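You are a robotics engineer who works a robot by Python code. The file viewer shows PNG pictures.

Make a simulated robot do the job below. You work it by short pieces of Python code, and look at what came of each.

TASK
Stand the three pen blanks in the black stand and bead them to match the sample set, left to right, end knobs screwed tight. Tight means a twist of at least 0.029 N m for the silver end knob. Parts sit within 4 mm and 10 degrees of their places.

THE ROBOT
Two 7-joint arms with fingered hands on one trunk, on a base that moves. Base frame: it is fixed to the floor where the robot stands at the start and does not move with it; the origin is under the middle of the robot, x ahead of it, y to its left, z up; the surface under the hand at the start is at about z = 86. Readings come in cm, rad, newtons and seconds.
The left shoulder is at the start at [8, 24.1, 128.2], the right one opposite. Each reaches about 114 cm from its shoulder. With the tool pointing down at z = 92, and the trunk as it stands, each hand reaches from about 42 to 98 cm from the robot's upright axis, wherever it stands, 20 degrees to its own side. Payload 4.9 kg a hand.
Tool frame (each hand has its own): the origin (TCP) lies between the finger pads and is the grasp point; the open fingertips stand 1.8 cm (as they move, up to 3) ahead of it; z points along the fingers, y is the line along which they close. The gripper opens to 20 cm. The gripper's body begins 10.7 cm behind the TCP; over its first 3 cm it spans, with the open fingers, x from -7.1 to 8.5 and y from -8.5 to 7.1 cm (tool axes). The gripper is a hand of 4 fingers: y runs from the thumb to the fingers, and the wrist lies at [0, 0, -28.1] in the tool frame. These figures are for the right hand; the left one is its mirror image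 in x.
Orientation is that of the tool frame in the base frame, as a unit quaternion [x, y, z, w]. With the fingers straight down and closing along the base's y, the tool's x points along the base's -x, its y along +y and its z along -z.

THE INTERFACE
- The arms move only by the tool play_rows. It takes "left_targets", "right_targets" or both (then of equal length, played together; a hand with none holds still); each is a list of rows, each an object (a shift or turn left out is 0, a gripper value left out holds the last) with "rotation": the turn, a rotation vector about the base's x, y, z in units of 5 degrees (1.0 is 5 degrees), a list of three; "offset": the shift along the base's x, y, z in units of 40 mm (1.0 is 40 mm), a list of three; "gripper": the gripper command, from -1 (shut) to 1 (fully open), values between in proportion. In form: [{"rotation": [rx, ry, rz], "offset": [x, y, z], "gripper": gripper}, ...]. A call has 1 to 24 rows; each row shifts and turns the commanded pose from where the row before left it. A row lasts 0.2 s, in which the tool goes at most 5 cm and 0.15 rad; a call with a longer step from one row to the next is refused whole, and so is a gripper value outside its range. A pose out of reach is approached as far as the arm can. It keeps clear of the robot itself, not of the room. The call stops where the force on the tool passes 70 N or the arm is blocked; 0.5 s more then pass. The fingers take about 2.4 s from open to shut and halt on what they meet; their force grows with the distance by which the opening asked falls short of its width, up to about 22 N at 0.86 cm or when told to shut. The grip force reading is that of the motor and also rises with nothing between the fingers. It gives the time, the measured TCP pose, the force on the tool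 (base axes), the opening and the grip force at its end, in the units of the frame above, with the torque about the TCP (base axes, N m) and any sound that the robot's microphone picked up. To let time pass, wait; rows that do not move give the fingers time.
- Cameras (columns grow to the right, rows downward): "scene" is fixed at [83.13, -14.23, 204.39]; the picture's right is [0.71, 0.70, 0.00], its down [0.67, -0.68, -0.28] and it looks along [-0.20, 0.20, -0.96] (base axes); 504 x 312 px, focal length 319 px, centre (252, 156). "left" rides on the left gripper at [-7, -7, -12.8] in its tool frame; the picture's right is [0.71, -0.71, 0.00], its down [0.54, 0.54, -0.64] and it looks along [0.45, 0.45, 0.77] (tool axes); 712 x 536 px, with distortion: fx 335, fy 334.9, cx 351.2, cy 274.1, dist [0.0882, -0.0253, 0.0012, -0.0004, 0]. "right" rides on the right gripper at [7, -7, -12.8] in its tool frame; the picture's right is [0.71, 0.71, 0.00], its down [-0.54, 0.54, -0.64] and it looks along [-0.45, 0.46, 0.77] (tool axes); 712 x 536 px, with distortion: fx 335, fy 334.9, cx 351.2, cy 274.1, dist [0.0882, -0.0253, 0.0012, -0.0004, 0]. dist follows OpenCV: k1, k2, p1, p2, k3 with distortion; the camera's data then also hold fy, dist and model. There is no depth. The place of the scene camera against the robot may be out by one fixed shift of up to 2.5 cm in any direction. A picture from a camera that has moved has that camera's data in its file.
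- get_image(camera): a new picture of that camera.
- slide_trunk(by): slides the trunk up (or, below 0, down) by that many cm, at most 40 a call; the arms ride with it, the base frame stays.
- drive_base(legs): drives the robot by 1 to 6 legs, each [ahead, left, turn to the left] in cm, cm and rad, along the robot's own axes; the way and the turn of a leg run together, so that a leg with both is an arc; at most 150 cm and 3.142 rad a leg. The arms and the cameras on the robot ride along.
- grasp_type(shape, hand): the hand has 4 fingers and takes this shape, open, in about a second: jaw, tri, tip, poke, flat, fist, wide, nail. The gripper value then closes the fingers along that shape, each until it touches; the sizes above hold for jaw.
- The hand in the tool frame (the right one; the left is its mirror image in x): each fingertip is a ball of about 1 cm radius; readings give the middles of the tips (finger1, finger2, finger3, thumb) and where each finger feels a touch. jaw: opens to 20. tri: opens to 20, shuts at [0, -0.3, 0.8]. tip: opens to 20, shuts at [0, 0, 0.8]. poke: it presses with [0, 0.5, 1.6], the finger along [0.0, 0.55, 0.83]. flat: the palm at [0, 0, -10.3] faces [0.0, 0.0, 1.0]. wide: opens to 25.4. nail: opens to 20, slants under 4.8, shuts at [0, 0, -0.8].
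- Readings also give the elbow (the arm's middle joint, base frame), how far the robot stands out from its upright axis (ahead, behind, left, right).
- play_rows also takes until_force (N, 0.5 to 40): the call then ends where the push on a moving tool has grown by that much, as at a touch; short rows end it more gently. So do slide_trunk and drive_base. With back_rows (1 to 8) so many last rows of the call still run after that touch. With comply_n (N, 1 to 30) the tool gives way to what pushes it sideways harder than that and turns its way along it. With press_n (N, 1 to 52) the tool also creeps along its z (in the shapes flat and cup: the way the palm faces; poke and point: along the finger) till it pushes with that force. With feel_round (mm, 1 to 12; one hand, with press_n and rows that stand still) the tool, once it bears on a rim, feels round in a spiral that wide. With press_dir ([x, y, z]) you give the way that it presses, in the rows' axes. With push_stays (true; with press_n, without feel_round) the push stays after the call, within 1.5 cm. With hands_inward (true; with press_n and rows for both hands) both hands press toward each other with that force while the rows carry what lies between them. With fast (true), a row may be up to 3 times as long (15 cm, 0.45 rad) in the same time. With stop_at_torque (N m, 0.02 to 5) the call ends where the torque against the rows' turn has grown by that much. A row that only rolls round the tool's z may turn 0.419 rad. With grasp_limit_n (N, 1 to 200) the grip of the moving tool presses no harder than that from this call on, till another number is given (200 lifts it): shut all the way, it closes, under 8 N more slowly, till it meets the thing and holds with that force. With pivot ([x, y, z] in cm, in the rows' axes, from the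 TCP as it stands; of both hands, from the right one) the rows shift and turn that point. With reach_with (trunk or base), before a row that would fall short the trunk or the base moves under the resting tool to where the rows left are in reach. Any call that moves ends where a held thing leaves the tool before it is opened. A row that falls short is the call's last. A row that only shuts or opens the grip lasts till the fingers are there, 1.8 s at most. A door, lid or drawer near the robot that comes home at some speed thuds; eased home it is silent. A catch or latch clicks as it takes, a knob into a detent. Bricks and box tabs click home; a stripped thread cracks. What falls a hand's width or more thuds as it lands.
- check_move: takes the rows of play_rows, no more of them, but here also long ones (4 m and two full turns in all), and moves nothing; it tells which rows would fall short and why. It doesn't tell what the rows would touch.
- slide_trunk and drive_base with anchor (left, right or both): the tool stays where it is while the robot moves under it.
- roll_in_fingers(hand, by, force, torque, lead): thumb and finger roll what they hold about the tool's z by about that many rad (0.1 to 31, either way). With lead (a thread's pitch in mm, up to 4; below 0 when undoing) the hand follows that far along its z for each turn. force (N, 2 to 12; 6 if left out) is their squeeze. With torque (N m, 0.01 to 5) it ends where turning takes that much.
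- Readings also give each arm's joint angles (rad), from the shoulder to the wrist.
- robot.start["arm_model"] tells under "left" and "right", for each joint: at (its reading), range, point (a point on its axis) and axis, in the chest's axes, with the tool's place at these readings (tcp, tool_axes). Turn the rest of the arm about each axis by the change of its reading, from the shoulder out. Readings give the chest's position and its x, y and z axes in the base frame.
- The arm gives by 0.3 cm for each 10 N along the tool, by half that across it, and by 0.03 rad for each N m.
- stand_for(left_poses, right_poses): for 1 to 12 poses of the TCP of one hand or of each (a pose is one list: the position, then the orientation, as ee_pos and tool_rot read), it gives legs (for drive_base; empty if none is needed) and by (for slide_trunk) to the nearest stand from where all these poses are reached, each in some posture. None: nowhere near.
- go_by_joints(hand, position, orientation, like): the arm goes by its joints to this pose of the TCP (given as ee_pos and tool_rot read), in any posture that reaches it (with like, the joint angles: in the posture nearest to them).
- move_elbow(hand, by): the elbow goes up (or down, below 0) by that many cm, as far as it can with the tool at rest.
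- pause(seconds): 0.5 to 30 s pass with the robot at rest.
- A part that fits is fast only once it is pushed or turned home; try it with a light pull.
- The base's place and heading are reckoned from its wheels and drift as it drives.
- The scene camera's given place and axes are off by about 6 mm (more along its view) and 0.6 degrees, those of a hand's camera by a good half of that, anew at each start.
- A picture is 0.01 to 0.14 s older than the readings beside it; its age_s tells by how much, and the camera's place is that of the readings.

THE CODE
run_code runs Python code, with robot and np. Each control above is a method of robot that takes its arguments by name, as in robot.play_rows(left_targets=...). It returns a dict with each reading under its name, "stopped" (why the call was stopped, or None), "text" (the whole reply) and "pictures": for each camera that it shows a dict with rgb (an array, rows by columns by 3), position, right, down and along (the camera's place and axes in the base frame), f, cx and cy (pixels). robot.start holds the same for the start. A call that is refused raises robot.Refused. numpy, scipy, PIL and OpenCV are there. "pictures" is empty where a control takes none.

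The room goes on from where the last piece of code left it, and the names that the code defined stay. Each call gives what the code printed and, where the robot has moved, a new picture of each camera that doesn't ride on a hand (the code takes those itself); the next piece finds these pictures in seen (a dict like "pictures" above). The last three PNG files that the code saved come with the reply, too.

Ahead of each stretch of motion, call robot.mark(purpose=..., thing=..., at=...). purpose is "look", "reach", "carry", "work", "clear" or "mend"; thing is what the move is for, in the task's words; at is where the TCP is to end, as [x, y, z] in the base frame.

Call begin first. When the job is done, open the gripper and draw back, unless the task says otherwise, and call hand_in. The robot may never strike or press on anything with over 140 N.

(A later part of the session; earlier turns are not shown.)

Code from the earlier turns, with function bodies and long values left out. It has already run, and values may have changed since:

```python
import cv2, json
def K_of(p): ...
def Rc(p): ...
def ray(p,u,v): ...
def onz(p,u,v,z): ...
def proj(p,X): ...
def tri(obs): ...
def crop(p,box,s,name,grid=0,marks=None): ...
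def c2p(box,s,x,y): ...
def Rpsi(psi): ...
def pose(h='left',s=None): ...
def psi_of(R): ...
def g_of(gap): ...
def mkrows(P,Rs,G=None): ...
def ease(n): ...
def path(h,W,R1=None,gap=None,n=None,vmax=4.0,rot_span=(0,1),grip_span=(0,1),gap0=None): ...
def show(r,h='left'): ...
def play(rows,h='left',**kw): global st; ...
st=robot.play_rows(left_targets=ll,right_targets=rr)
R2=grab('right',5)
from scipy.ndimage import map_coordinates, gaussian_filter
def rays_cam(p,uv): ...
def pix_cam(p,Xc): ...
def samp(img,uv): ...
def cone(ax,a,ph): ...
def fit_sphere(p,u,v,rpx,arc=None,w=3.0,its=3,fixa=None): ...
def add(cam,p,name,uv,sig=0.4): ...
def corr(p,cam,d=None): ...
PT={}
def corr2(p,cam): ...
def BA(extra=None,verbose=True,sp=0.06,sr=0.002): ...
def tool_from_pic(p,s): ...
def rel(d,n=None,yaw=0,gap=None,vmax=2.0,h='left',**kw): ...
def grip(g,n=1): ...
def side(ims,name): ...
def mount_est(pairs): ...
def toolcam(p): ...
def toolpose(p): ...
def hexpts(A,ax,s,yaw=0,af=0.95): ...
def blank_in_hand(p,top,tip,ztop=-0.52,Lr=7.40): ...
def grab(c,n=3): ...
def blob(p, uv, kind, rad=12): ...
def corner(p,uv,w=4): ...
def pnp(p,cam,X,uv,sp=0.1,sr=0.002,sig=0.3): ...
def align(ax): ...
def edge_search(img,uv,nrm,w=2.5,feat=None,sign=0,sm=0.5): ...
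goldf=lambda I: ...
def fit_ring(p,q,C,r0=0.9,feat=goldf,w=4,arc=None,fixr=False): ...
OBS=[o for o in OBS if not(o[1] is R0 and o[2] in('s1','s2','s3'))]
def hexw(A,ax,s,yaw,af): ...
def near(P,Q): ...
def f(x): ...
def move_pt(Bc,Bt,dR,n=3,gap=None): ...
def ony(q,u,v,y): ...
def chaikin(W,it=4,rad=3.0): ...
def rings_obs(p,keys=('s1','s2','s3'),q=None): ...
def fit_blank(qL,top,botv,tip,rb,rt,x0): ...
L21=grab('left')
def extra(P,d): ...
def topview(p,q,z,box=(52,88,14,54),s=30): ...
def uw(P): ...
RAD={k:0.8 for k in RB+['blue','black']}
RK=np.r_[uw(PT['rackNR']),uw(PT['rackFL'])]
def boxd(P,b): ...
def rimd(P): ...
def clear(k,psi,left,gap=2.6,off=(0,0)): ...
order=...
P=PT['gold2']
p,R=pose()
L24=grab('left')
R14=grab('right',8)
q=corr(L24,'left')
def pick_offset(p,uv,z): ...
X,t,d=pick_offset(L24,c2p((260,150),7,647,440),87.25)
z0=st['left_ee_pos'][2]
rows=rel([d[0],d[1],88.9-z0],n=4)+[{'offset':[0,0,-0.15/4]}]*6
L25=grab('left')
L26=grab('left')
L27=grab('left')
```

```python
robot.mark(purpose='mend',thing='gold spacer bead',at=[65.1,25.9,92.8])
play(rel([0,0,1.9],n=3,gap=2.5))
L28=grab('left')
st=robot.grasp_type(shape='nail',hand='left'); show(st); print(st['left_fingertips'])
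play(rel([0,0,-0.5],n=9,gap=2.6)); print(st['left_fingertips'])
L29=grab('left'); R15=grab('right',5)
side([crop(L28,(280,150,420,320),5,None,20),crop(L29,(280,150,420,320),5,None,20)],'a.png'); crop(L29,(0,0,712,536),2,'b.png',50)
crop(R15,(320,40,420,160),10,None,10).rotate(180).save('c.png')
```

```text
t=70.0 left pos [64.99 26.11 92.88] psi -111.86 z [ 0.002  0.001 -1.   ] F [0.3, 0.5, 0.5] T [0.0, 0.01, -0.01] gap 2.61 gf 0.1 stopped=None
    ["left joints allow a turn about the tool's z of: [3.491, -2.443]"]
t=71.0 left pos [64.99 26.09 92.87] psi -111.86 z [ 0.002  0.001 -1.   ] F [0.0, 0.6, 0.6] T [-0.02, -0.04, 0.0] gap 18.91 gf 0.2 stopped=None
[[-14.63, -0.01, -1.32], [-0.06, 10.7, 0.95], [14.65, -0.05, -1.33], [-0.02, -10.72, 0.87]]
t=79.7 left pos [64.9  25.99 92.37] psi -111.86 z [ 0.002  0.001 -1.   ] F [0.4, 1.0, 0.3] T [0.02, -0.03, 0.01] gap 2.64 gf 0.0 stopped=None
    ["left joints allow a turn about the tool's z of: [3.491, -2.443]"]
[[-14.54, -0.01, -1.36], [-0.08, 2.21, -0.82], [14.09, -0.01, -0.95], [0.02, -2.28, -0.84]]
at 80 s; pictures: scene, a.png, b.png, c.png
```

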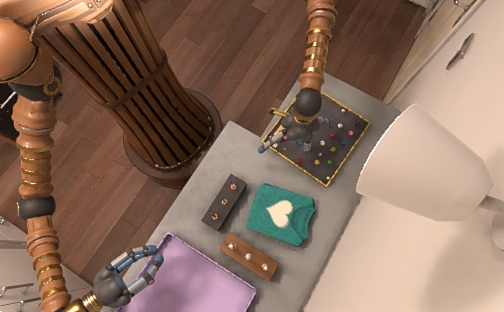

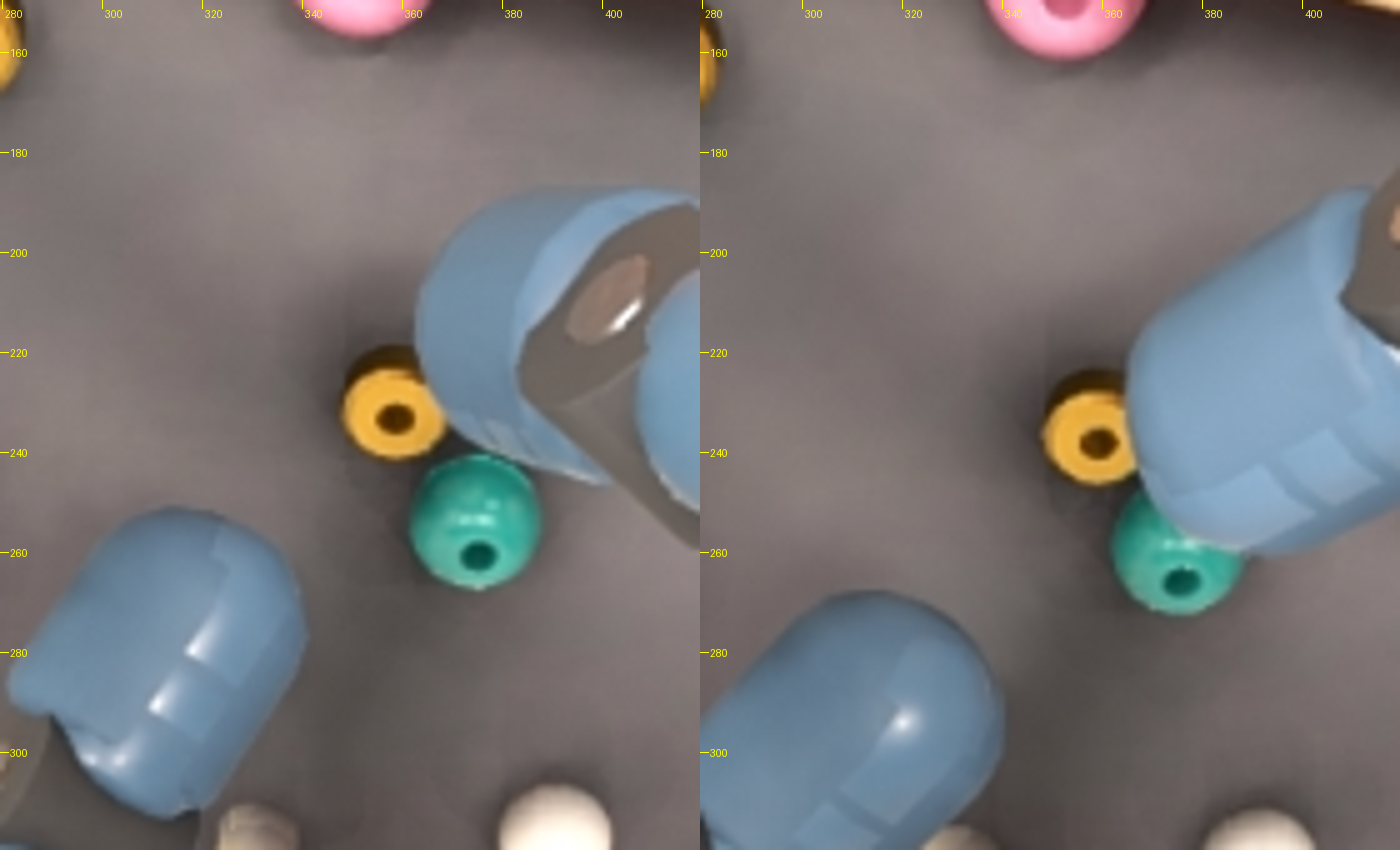

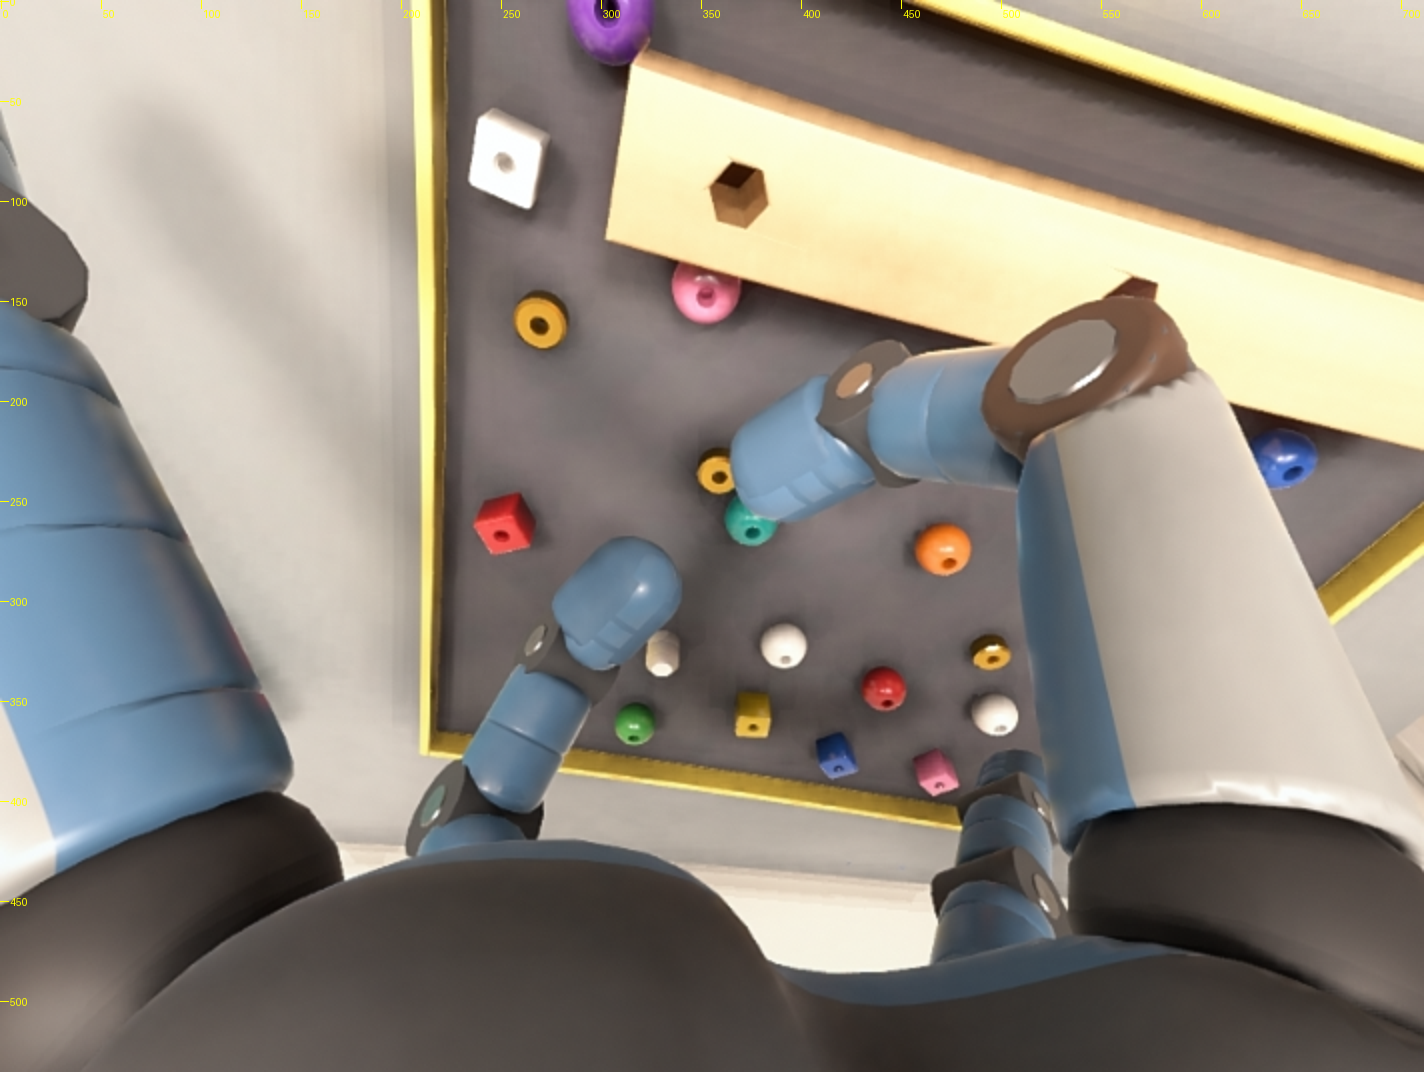

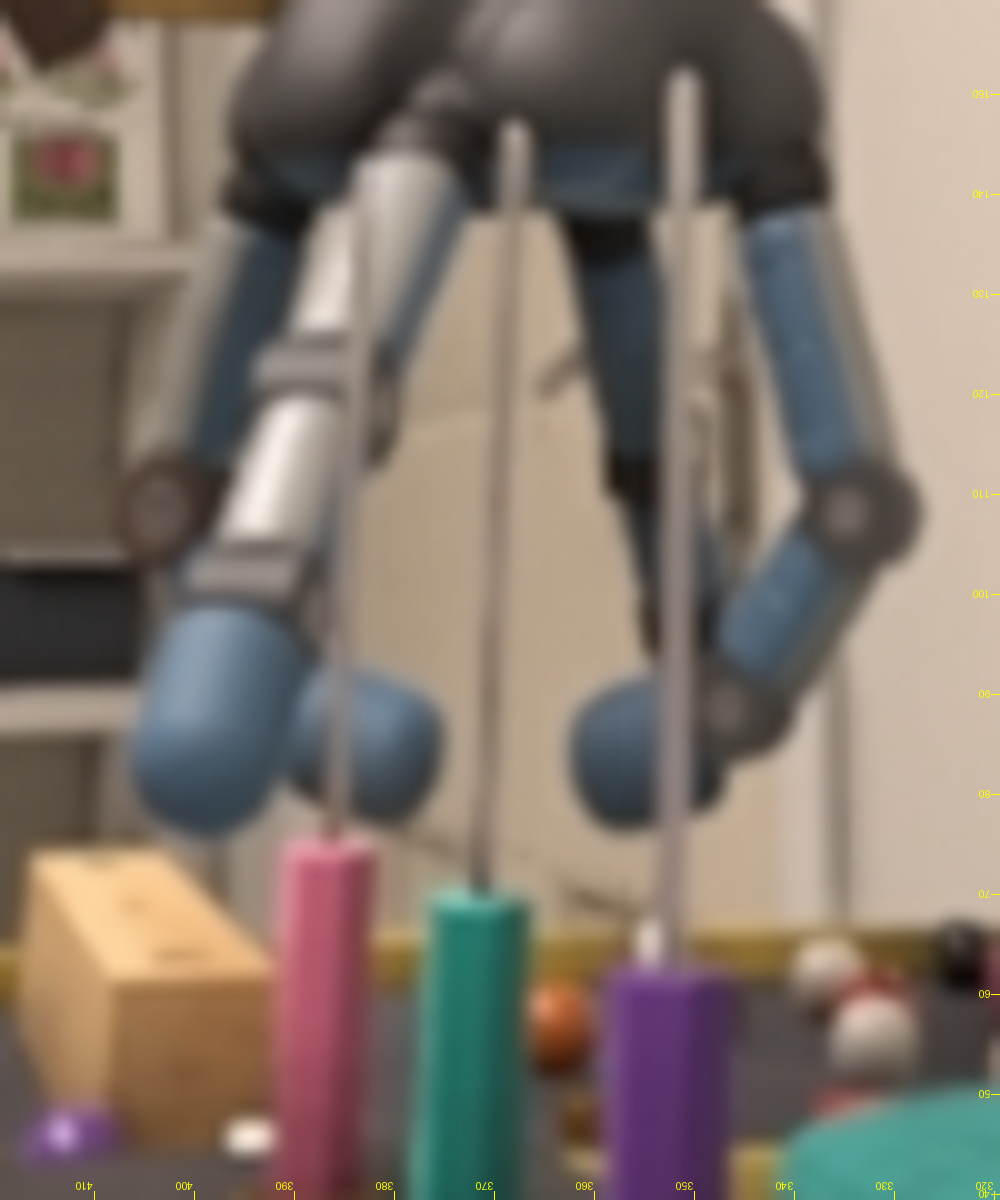

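```python
X,t,d=pick_offset(L28,c2p((280,150),5,395,417),87.25); X2,_,_=pick_offset(L29,c2p((280,150),5,1098-700,441),87.25); print(X,X2)
PT['gold2']=np.r_[(X+X2)[:2]/2,86.93]; OBS=[o for o in OBS if o[2]!='gold2']
for k in ('gold1','gold2','gold3'): RAD[k]=0.65
def clear(k,psi,left,gap=2.6,off=(0,0),shape='tip'):
    R=Rpsi(psi); c=np.r_[PT[k][:2]+np.array(off),0]
    ys=(RAD[k]*0.8+0.9,gap/2+1.1) if shape=='tip' else np.linspace(RAD[k]*.8+.9,gap/2+3.2,5)
    pin=np.array([[x,s*y,0] for s in(1,-1) for y in ys for x in(-.25,.25)]); spr=np.array([[s*x,0,0] for s in(1,-1) for x in np.arange(12,14.7,.5)])
    out=[]
    for pts,r in((pin,0.92),(spr,1.15)):
        Pw=c+R.apply(pts); P=uw(Pw)
        ds={'rack':boxd(P,RK).min()-r,'rim':rimd(P).min()-r}
        for j in left:
            if j!=k: ds[j]=np.linalg.norm(P-uw(PT[j]),axis=1).min()-r-RAD[j]
        ds['wall']=(101-(Pw[:,:2]@[.973,.23])).min()-r
        if pts is spr:
            poly=np.array([[67.5,5.8],[85.5,15.3],[93,0],[75.3,-11]],np.float32)
            ds['shirt']=min(-cv2.pointPolygonTest(poly,(float(a),float(b)),True) for a,b in Pw[:,:2])-r
        m=min(ds,key=ds.get); out.append((round(float(ds[m]),1),m))
    return out
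def report(k,left,shape,step=5,gap=2.6,m0=-0.1,m1=-9):
    s=''
    for psi in range(-205,-25,step):
        a,b=clear(k,psi,left,gap=gap,shape=shape)
        if a[0]>m0 and b[0]>m1: s+=f" {psi}:{a[0]}/{b[0]}{'' if b[0]>0.3 else b[1]}"
    print(k,shape,s)
LEFT=set(RAD)
for k in ('gold1','gold2','gold3'): report(k,LEFT,'nail',gap=2.3,m0=-0.4)
left=set(RAD)
for k in order:
    report(k,left,'nail',m1=-0.2); left.discard(k)
```

```text
[66.715 27.297 87.25 ] [66.784 27.257 87.25 ]
gold1 nail 
gold2 nail  -145:-0.3/-1.5purple -140:-0.2/-1.2rim -135:-0.1/-1.3rim -130:0.0/-1.3rim -125:0.1/-1.5red -120:0.0/-1.2red -115:-0.1/-0.1red -110:-0.2/-0.7gold3 -105:-0.3/-1.6gold3
gold3 nail  -200:-0.1/-1.2rim -195:0.1/-1.2rack -190:0.4/-2.2rack -185:0.6/-2.6rack -180:0.8/-2.5rack -175:1.0/-2.6rack -170:0.6/-2.6rack -165:0.3/-2.5rack -160:0.0/-2.5rack -155:-0.3/-2.5rack -110:-0.2/-0.7gold2 -105:0.1/-1.6gold2 -100:0.4/-1.1teal -95:0.5/-0.0teal -90:0.3/0.7 -85:0.0/0.8 -80:-0.2/0.8
gold2 nail 
white1 nail 
rcube nail 
pink nail 
orange nail  -55:1.0/0.2rim
blue nail  -165:0.6/0.9 -160:0.4/0.9 -155:0.1/-0.1knobB
ycube nail  -120:-0.0/0.3rim -45:0.4/0.0rim -40:-0.0/0.4
teal nail  -95:1.9/0.1gold3 -90:1.9/0.8 -85:1.9/0.9 -80:2.0/0.9 -75:2.1/0.8 -70:2.3/0.6 -65:2.4/0.4 -60:2.6/0.0rim
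gold1 nail 
white2 nail  -150:0.3/0.9 -145:0.7/0.7 -140:0.8/0.2rim -120:0.8/0.0rim -115:0.5/0.6 -110:0.1/1.2
purple nail 
yellow nail  -200:0.0/1.3 -195:0.2/1.8
gold3 nail  -100:0.4/0.2rim -95:0.7/0.5 -90:1.0/0.7 -85:1.3/0.8 -80:1.5/0.8 -75:1.7/-0.1knobA -60:1.8/-0.1rim
green nail  -205:0.2/3.8 -200:0.5/3.1 -195:0.8/2.4 -190:1.2/1.9 -185:1.6/1.4 -180:1.9/1.1 -175:1.6/0.8 -170:1.3/0.7 -165:1.0/0.7 -160:0.7/0.8 -155:0.6/1.0 -150:0.5/1.3 -145:0.5/0.8
wcube nail 
knobA nail  -205:3.8/0.1rim -200:3.7/0.6 -195:3.5/1.1 -190:3.4/0.7 -185:3.3/0.4 -180:3.2/0.2rack -175:3.1/0.0rack -170:3.1/0.0rack -165:3.1/0.1rack -160:3.2/0.3rack -155:3.3/0.6 -150:3.5/1.1 -145:3.6/0.8 -140:3.8/-0.1rim -90:3.0/0.6 -85:3.0/0.9 -80:3.0/0.7 -75:3.0/0.8 -70:3.0/1.0 -65:3.1/0.9 -60:3.2/0.9 -55:3.3/0.5 -50:3.5/0.0rim
knobB nail  -85:0.2/1.0 -80:0.3/0.0red
knobC nail
at 80 s; pictures: none, as the robot has not moved
```

```python
P=PT['gold3']
robot.mark(purpose='reach',thing='gold spacer bead',at=[P[0],P[1],86.9])
rows=path('left',[[P[0],P[1],89.8]],-91,vmax=3.0); rows[0]['gripper']=g_of(2.4)
play(rows); print(st['left_fingertips'])
L30=grab('left'); q=corr(L30,'left')
crop(L30,(0,0,712,536),2,'b.png',50); crop(L30,(260,170,440,340),7,'a.png',20,marks=proj(q,[P+[0,0,.33]]))
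```

```text
t=82.3 left pos [70.57 40.89 89.71] psi -90.97 z [ 0.001 -0.001 -1.   ] F [0.1, 0.1, -1.0] T [0.03, 0.05, 0.0] gap 2.39 gf 0.1 stopped=None
    ["left joints allow a turn about the tool's z of: [3.491, -2.443]"]
[[-14.64, 0.0, -1.52], [-0.08, 2.21, -0.82], [14.58, 0.02, -1.33], [0.03, -2.2, -0.74]]
at 82 s; pictures: scene, b.png, a.png
```

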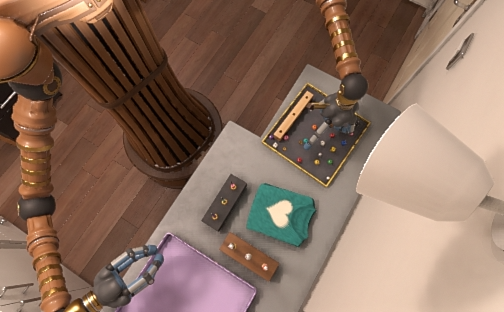

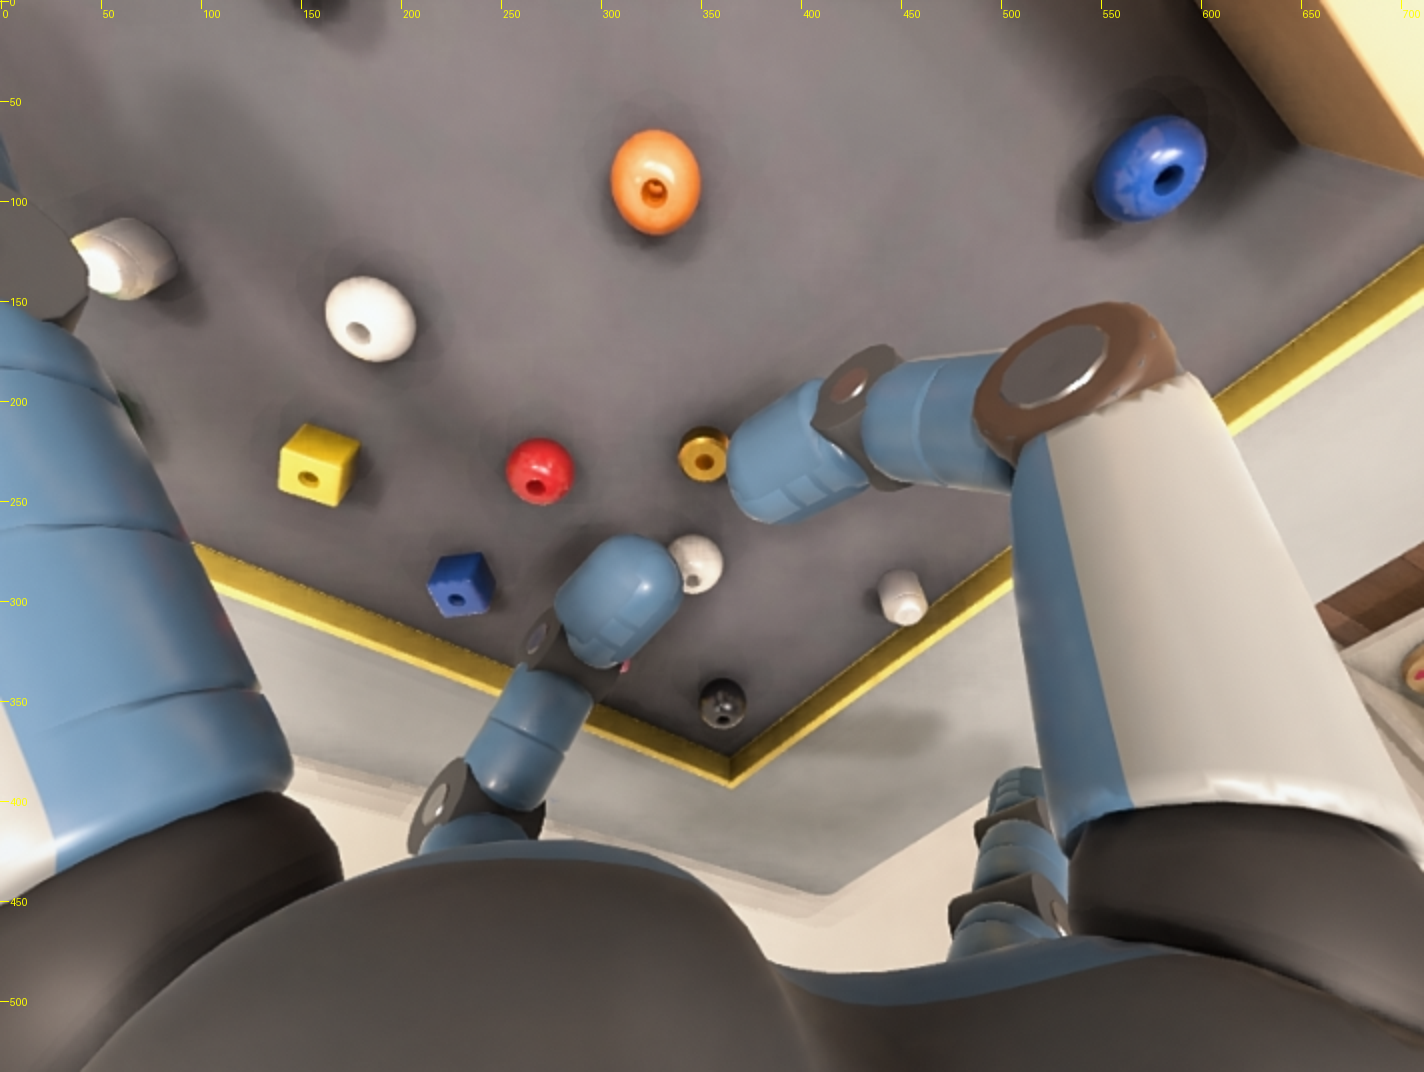

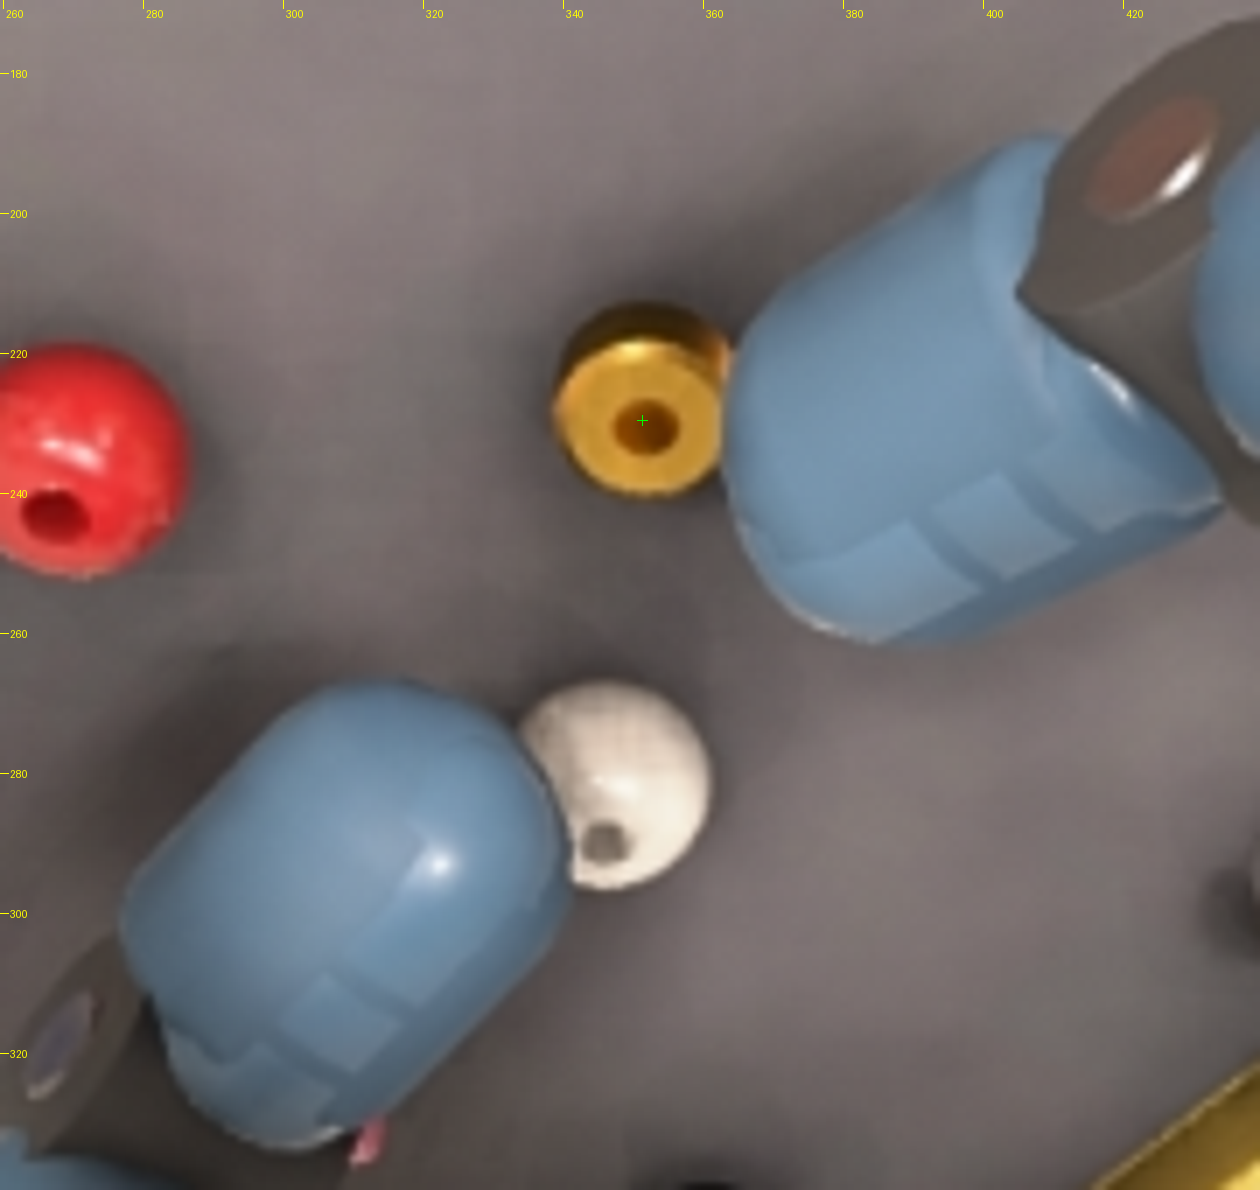

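```python
print('earlier',onz(toolcam(L25),*c2p((280,180),7,490,451),1.8-0.66))
X,t,d=pick_offset(L30,c2p((260,170),7,646,424),87.25); print(X,t,d)
z0=st['left_ee_pos'][2]
rows=rel([d[0],d[1],87.4-z0],n=3)+[{'offset':[0,0,-0.15/4]}]*8
play(rows,until_force=2.5)
print(st['left_fingertips'])
L31=grab('left'); crop(L31,(280,190,420,330),7,'a.png',20); crop(L31,(0,0,712,536),2,'b.png',50)
```

```text
earlier [-0.04  -0.009  1.14 ]
[70.534 40.886 87.25 ] [ 0.045 -0.098  2.426] [-0.097  0.046 -0.   ]
t=85.2 left pos [70.53 40.85 86.69] psi -90.97 z [ 0.001 -0.001 -1.   ] F [-0.9, 0.4, 0.6] T [0.02, 0.0, 0.02] gap 2.4 gf 0.0 stopped=stopped in row 10 (left hand): the force on the tool changed by as much as was asked; the commanded pose now lies on the row's line, as far along as the tool got
    ["left joints allow a turn about the tool's z of: [3.491, -2.443]", "stopped in row 10 (left hand): the force on the tool changed by as much as was asked; the commanded pose now lies on the row's line, as far along as the tool got"]
[[-14.64, 0.0, -1.52], [-0.07, 2.1, -0.76], [14.58, 0.02, -1.33], [0.03, -2.2, -0.74]]
at 85 s; pictures: scene, a.png, b.png
```

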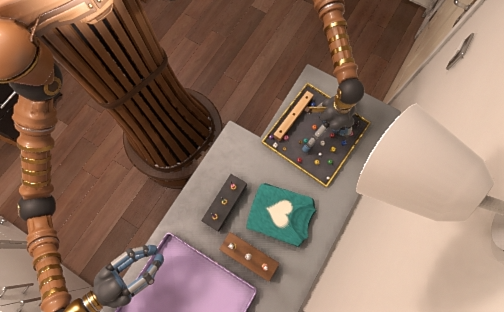

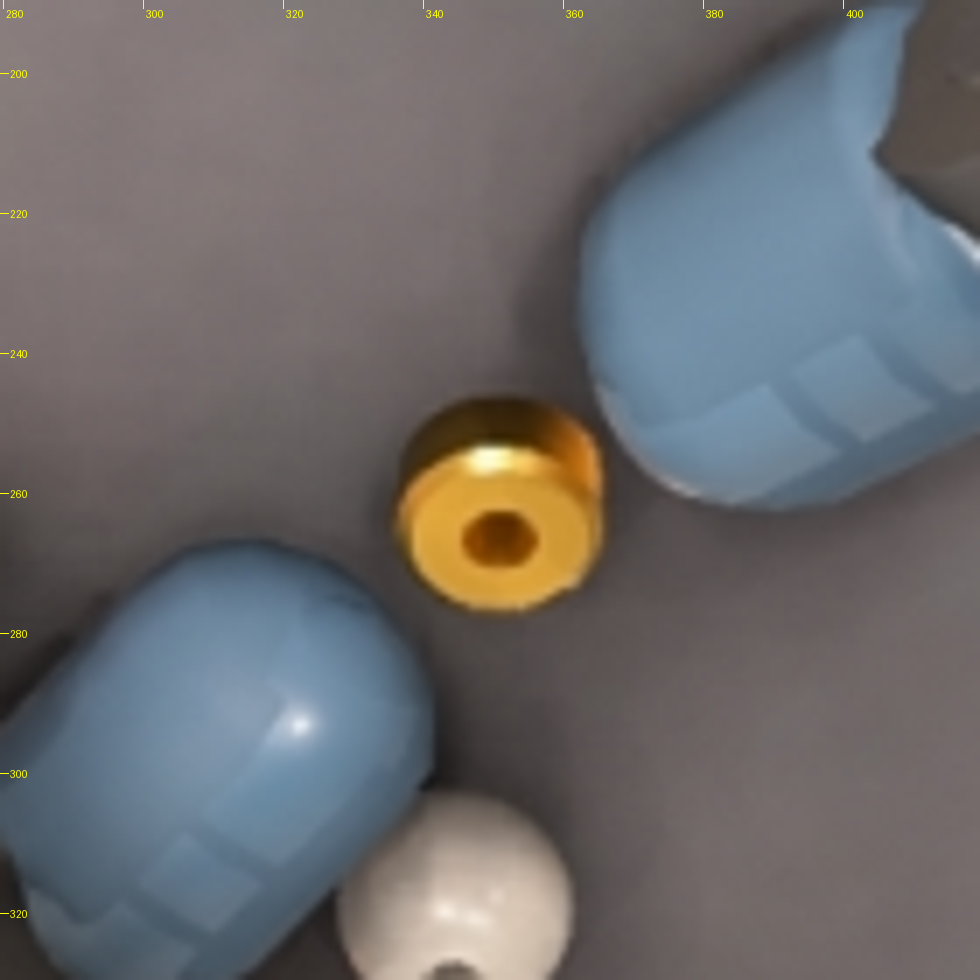

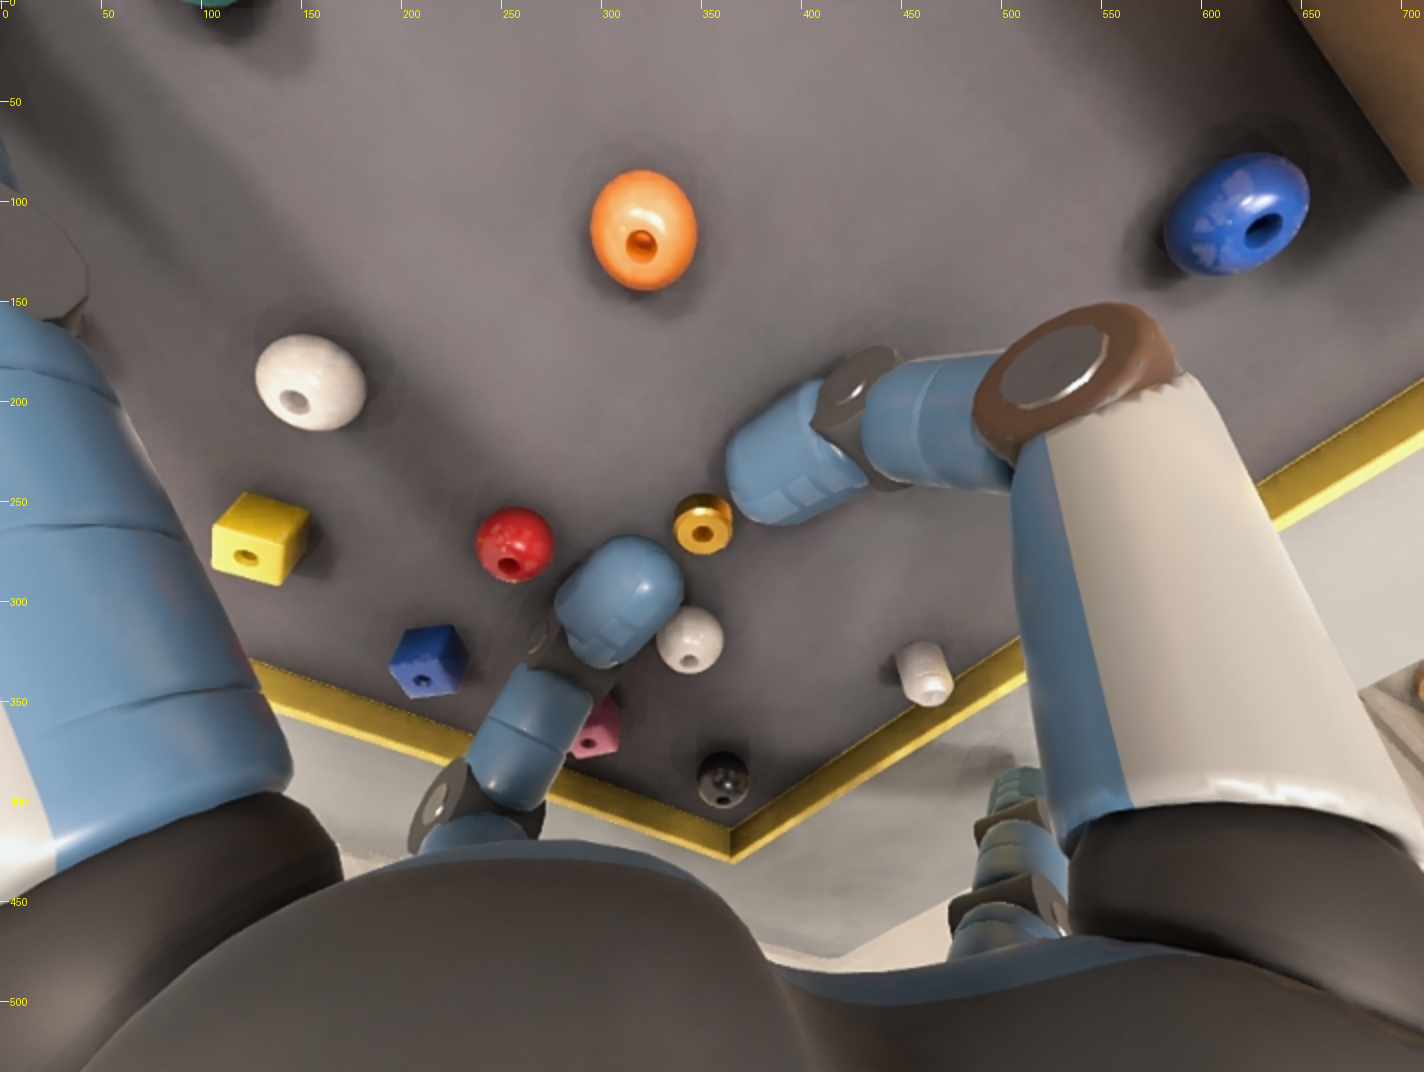

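```python
print(onz(toolcam(L31),*c2p((280,190),7,499,535),0.1-0.66))
play(grip(-1),grasp_limit_n=5,press_n=3); print(st['left_fingertips'])
L32=grab('left'); crop(L32,(300,210,400,320),8,'a.png',10)
```

```text
[ 0.051 -0.003 -0.56 ]
t=86.3 left pos [70.56 40.99 86.58] psi -90.97 z [ 0.001 -0.001 -1.   ] F [0.2, -0.6, 1.3] T [-0.02, -0.03, 0.04] gap 1.14 gf 5.1 stopped=None
    ['left_touch: [-, [0.09, 0.58, -0.66], -, [-0.1, -0.78, -0.67]]', "left joints allow a turn about the tool's z of: [3.491, -2.443]"]
[[-14.09, -0.01, -0.94], [-0.02, 1.43, -0.85], [14.0, 0.0, -0.89], [0.03, -1.33, -0.92]]
at 86 s; pictures: scene, a.png
```

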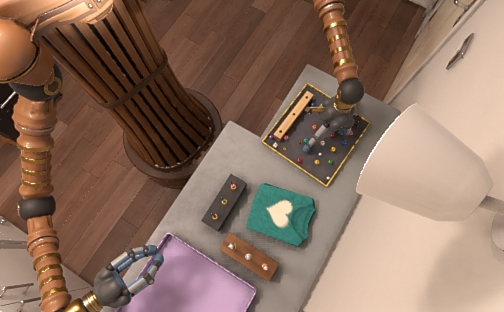

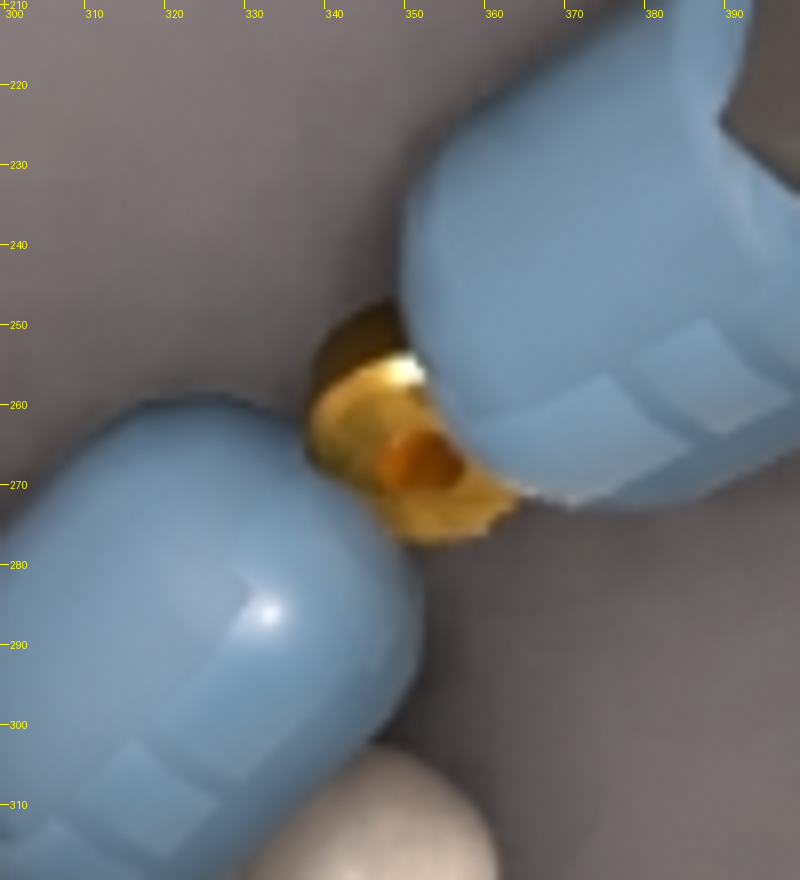

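```python
robot.mark(purpose='carry',thing='gold spacer bead',at=[61.6,-3.8,95])
play([{'offset':[0,0,0.8/4]}]*4); print(st['left_fingertips'])
L33=grab('left'); side([crop(L32,(310,220,390,300),8,None,10),crop(L33,(310,220,390,300),8,None,10)],'a.png')
```

```text
t=87.5 left pos [70.59 40.83 89.9 ] psi -90.97 z [ 0.004 -0.001 -1.   ] F [-0.4, -0.1, -0.2] T [-0.01, 0.0, -0.01] gap 0.79 gf 5.6 stopped=None
    ['left_touch: [-, [0.08, 0.6, 0.1], -, [0.09, -0.7, -0.01]]', "left joints allow a turn about the tool's z of: [3.491, -2.443]"]
[[-12.19, 0.04, 0.3], [-0.05, 1.25, -0.88], [12.19, 0.02, 0.37], [0.01, -1.25, -0.93]]
at 88 s; pictures: scene, a.png
```

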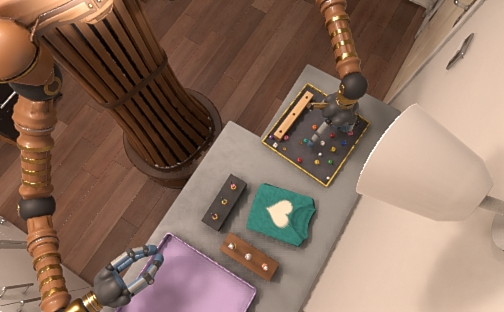

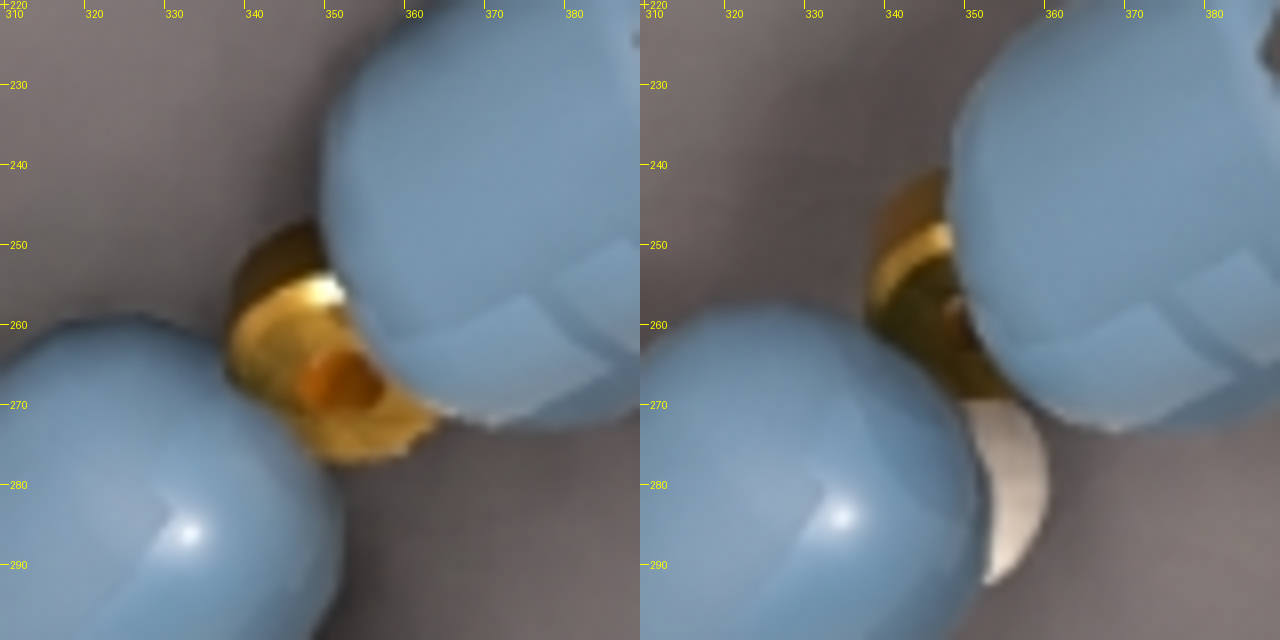

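```python
ZB=93.72; ZT=101.14; RR=0.12
def rod_pts(S,tipxy,zs):
    # rod axis: pivots about a point 0.9 below the socket mouth
    piv=np.r_[S[:2],S[2]-0.9]; T=np.r_[tipxy,ZT]; return piv+(T-piv)*((np.array(zs)-piv[2])/(ZT-piv[2]))[:,None]
def rod_score(p,q,S,tipxy,z0,z1,G=None):
    zs=np.linspace(z0,z1,40); X=rod_pts(S,tipxy,zs); v=X-q['position']; side_=np.cross(v,[0,0,1.]); side_/=np.linalg.norm(side_,axis=1)[:,None]
    a=proj(q,X+RR*side_); b=proj(q,X-RR*side_); n=(a-b); w=np.linalg.norm(n,axis=1)[:,None]; n/=w
    img=p['rgb'].astype(float); ok=(np.minimum(a,b).min(1)>2)&(np.maximum(a,b)[:,0]<709)
    c=(a+b)/2; hw=np.maximum(w/2,1.1)
    ga=samp(img,c+n*(hw+.7))-samp(img,c+n*(hw-.7)); gb=samp(img,c-n*(hw+.7))-samp(img,c-n*(hw-.7))
    return np.sqrt(np.linalg.norm(ga,axis=1)*np.linalg.norm(gb,axis=1))[ok].clip(0,40).mean()
def rod_side(p,q,S,tipxy,z0,z1,rng=0.5):
    v=np.r_[tipxy,ZT]-q['position']; s=np.cross(v,[0,0,1.])[:2]; s/=np.linalg.norm(s)
    ts=np.arange(-rng,rng,0.01); sc=np.array([rod_score(p,q,S,np.array(tipxy)+t*s,z0,z1) for t in ts]); sc=gaussian_filter(sc,2)
    t=ts[sc.argmax()]; return s,(np.array(tipxy)+t*s)@s,sc.max(),np.median(sc)
qR=corr2(R2,'right')
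for k in('s1','s2','s3'): print(k,rod_side(R14,qR,PT[k],PT[k][:2],94.3,100.8),rod_side(R15,qR,PT[k],PT[k][:2],94.3,100.8))
for k,uv in {'s1':(351.2,152.7),'s2':(368.1,147.6),'s3':(383.1,143.3)}.items(): print(k,ony(qR,*uv,PT[k][1]),PT[k])
c1=rod_side(L21,corr2(L21,'left'),PT['s3'],PT['s3'][:2],94.3,100.8); c2=rod_side(R14,qR,PT['s3'],PT['s3'][:2],94.3,100.8); print(c1)
TIP={'s3':np.linalg.solve([c1[0],c2[0]],[c1[1],c2[1]])}; print(TIP)
T=TIP['s3']
p,R=pose()
rows=path('left',[[p[0]-1.5,p[1]-8,100],[T[0]+0.5,T[1]+8,104.5],[T[0],T[1],103.3]],-116,vmax=4.0)
print(len(rows)); play(rows); print(st['left_fingertips'])
L34=grab('left'); R16=grab('right',8)
crop(L34,(0,0,712,536),2,'b.png',50)
side([crop(L34,(315,140,390,290),8,None,10),crop(R16,(355,110,415,190),12,None,10)],'a.png')
```

```text
s1 (array([ 0.997, -0.081]), np.float64(65.8722016897242), np.float64(37.48948278172715), np.float64(25.34171567228765)) (array([ 0.997, -0.081]), np.float64(65.8422016897242), np.float64(36.645538144104975), np.float64(26.31381133853597))
s2 (array([ 0.999, -0.033]), np.float64(63.63596892005712), np.float64(34.47595646703925), np.float64(16.596684210108805)) (array([ 0.999, -0.033]), np.float64(63.66596892005711), np.float64(34.25156218616314), np.float64(14.845740384526025))
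s3 (array([1.   , 0.003]), np.float64(61.643839548970135), np.float64(30.536225010044223), np.float64(26.44534589245775)) (array([1.   , 0.003]), np.float64(61.66383954897013), np.float64(28.07666548668452), np.float64(23.675384538968416))
s1 [ 64.795 -15.797 101.181] [ 64.609 -15.797  90.32 ]
s2 [ 63.345  -9.791 101.225] [63.08  -9.791 90.319]
s3 [ 61.623  -3.788 101.222] [61.557 -3.788 90.318]
(array([ 0.871, -0.491]), np.float64(55.658677217291505), np.float64(35.926544274299516), np.float64(5.921627857437341))
{'s3': array([61.657, -3.935])}
18
t=92.1 left pos [ 61.66  -3.98 103.17] psi -116.15 z [-0.001  0.002 -1.   ] F [0.4, -0.3, -0.4] T [-0.01, 0.01, 0.0] gap 0.83 gf 5.3 stopped=None
    ['left_touch: [-, [-0.06, 0.62, -0.06], -, [-0.06, -0.69, 0.07]]', "left joints allow a turn about the tool's z of: [3.84, -2.094]"]
[[-12.19, 0.04, 0.3], [0.05, 1.26, -0.85], [12.1, 0.07, 0.43], [-0.01, -1.33, -0.72]]
at 92 s; pictures: scene, b.png, a.png
```

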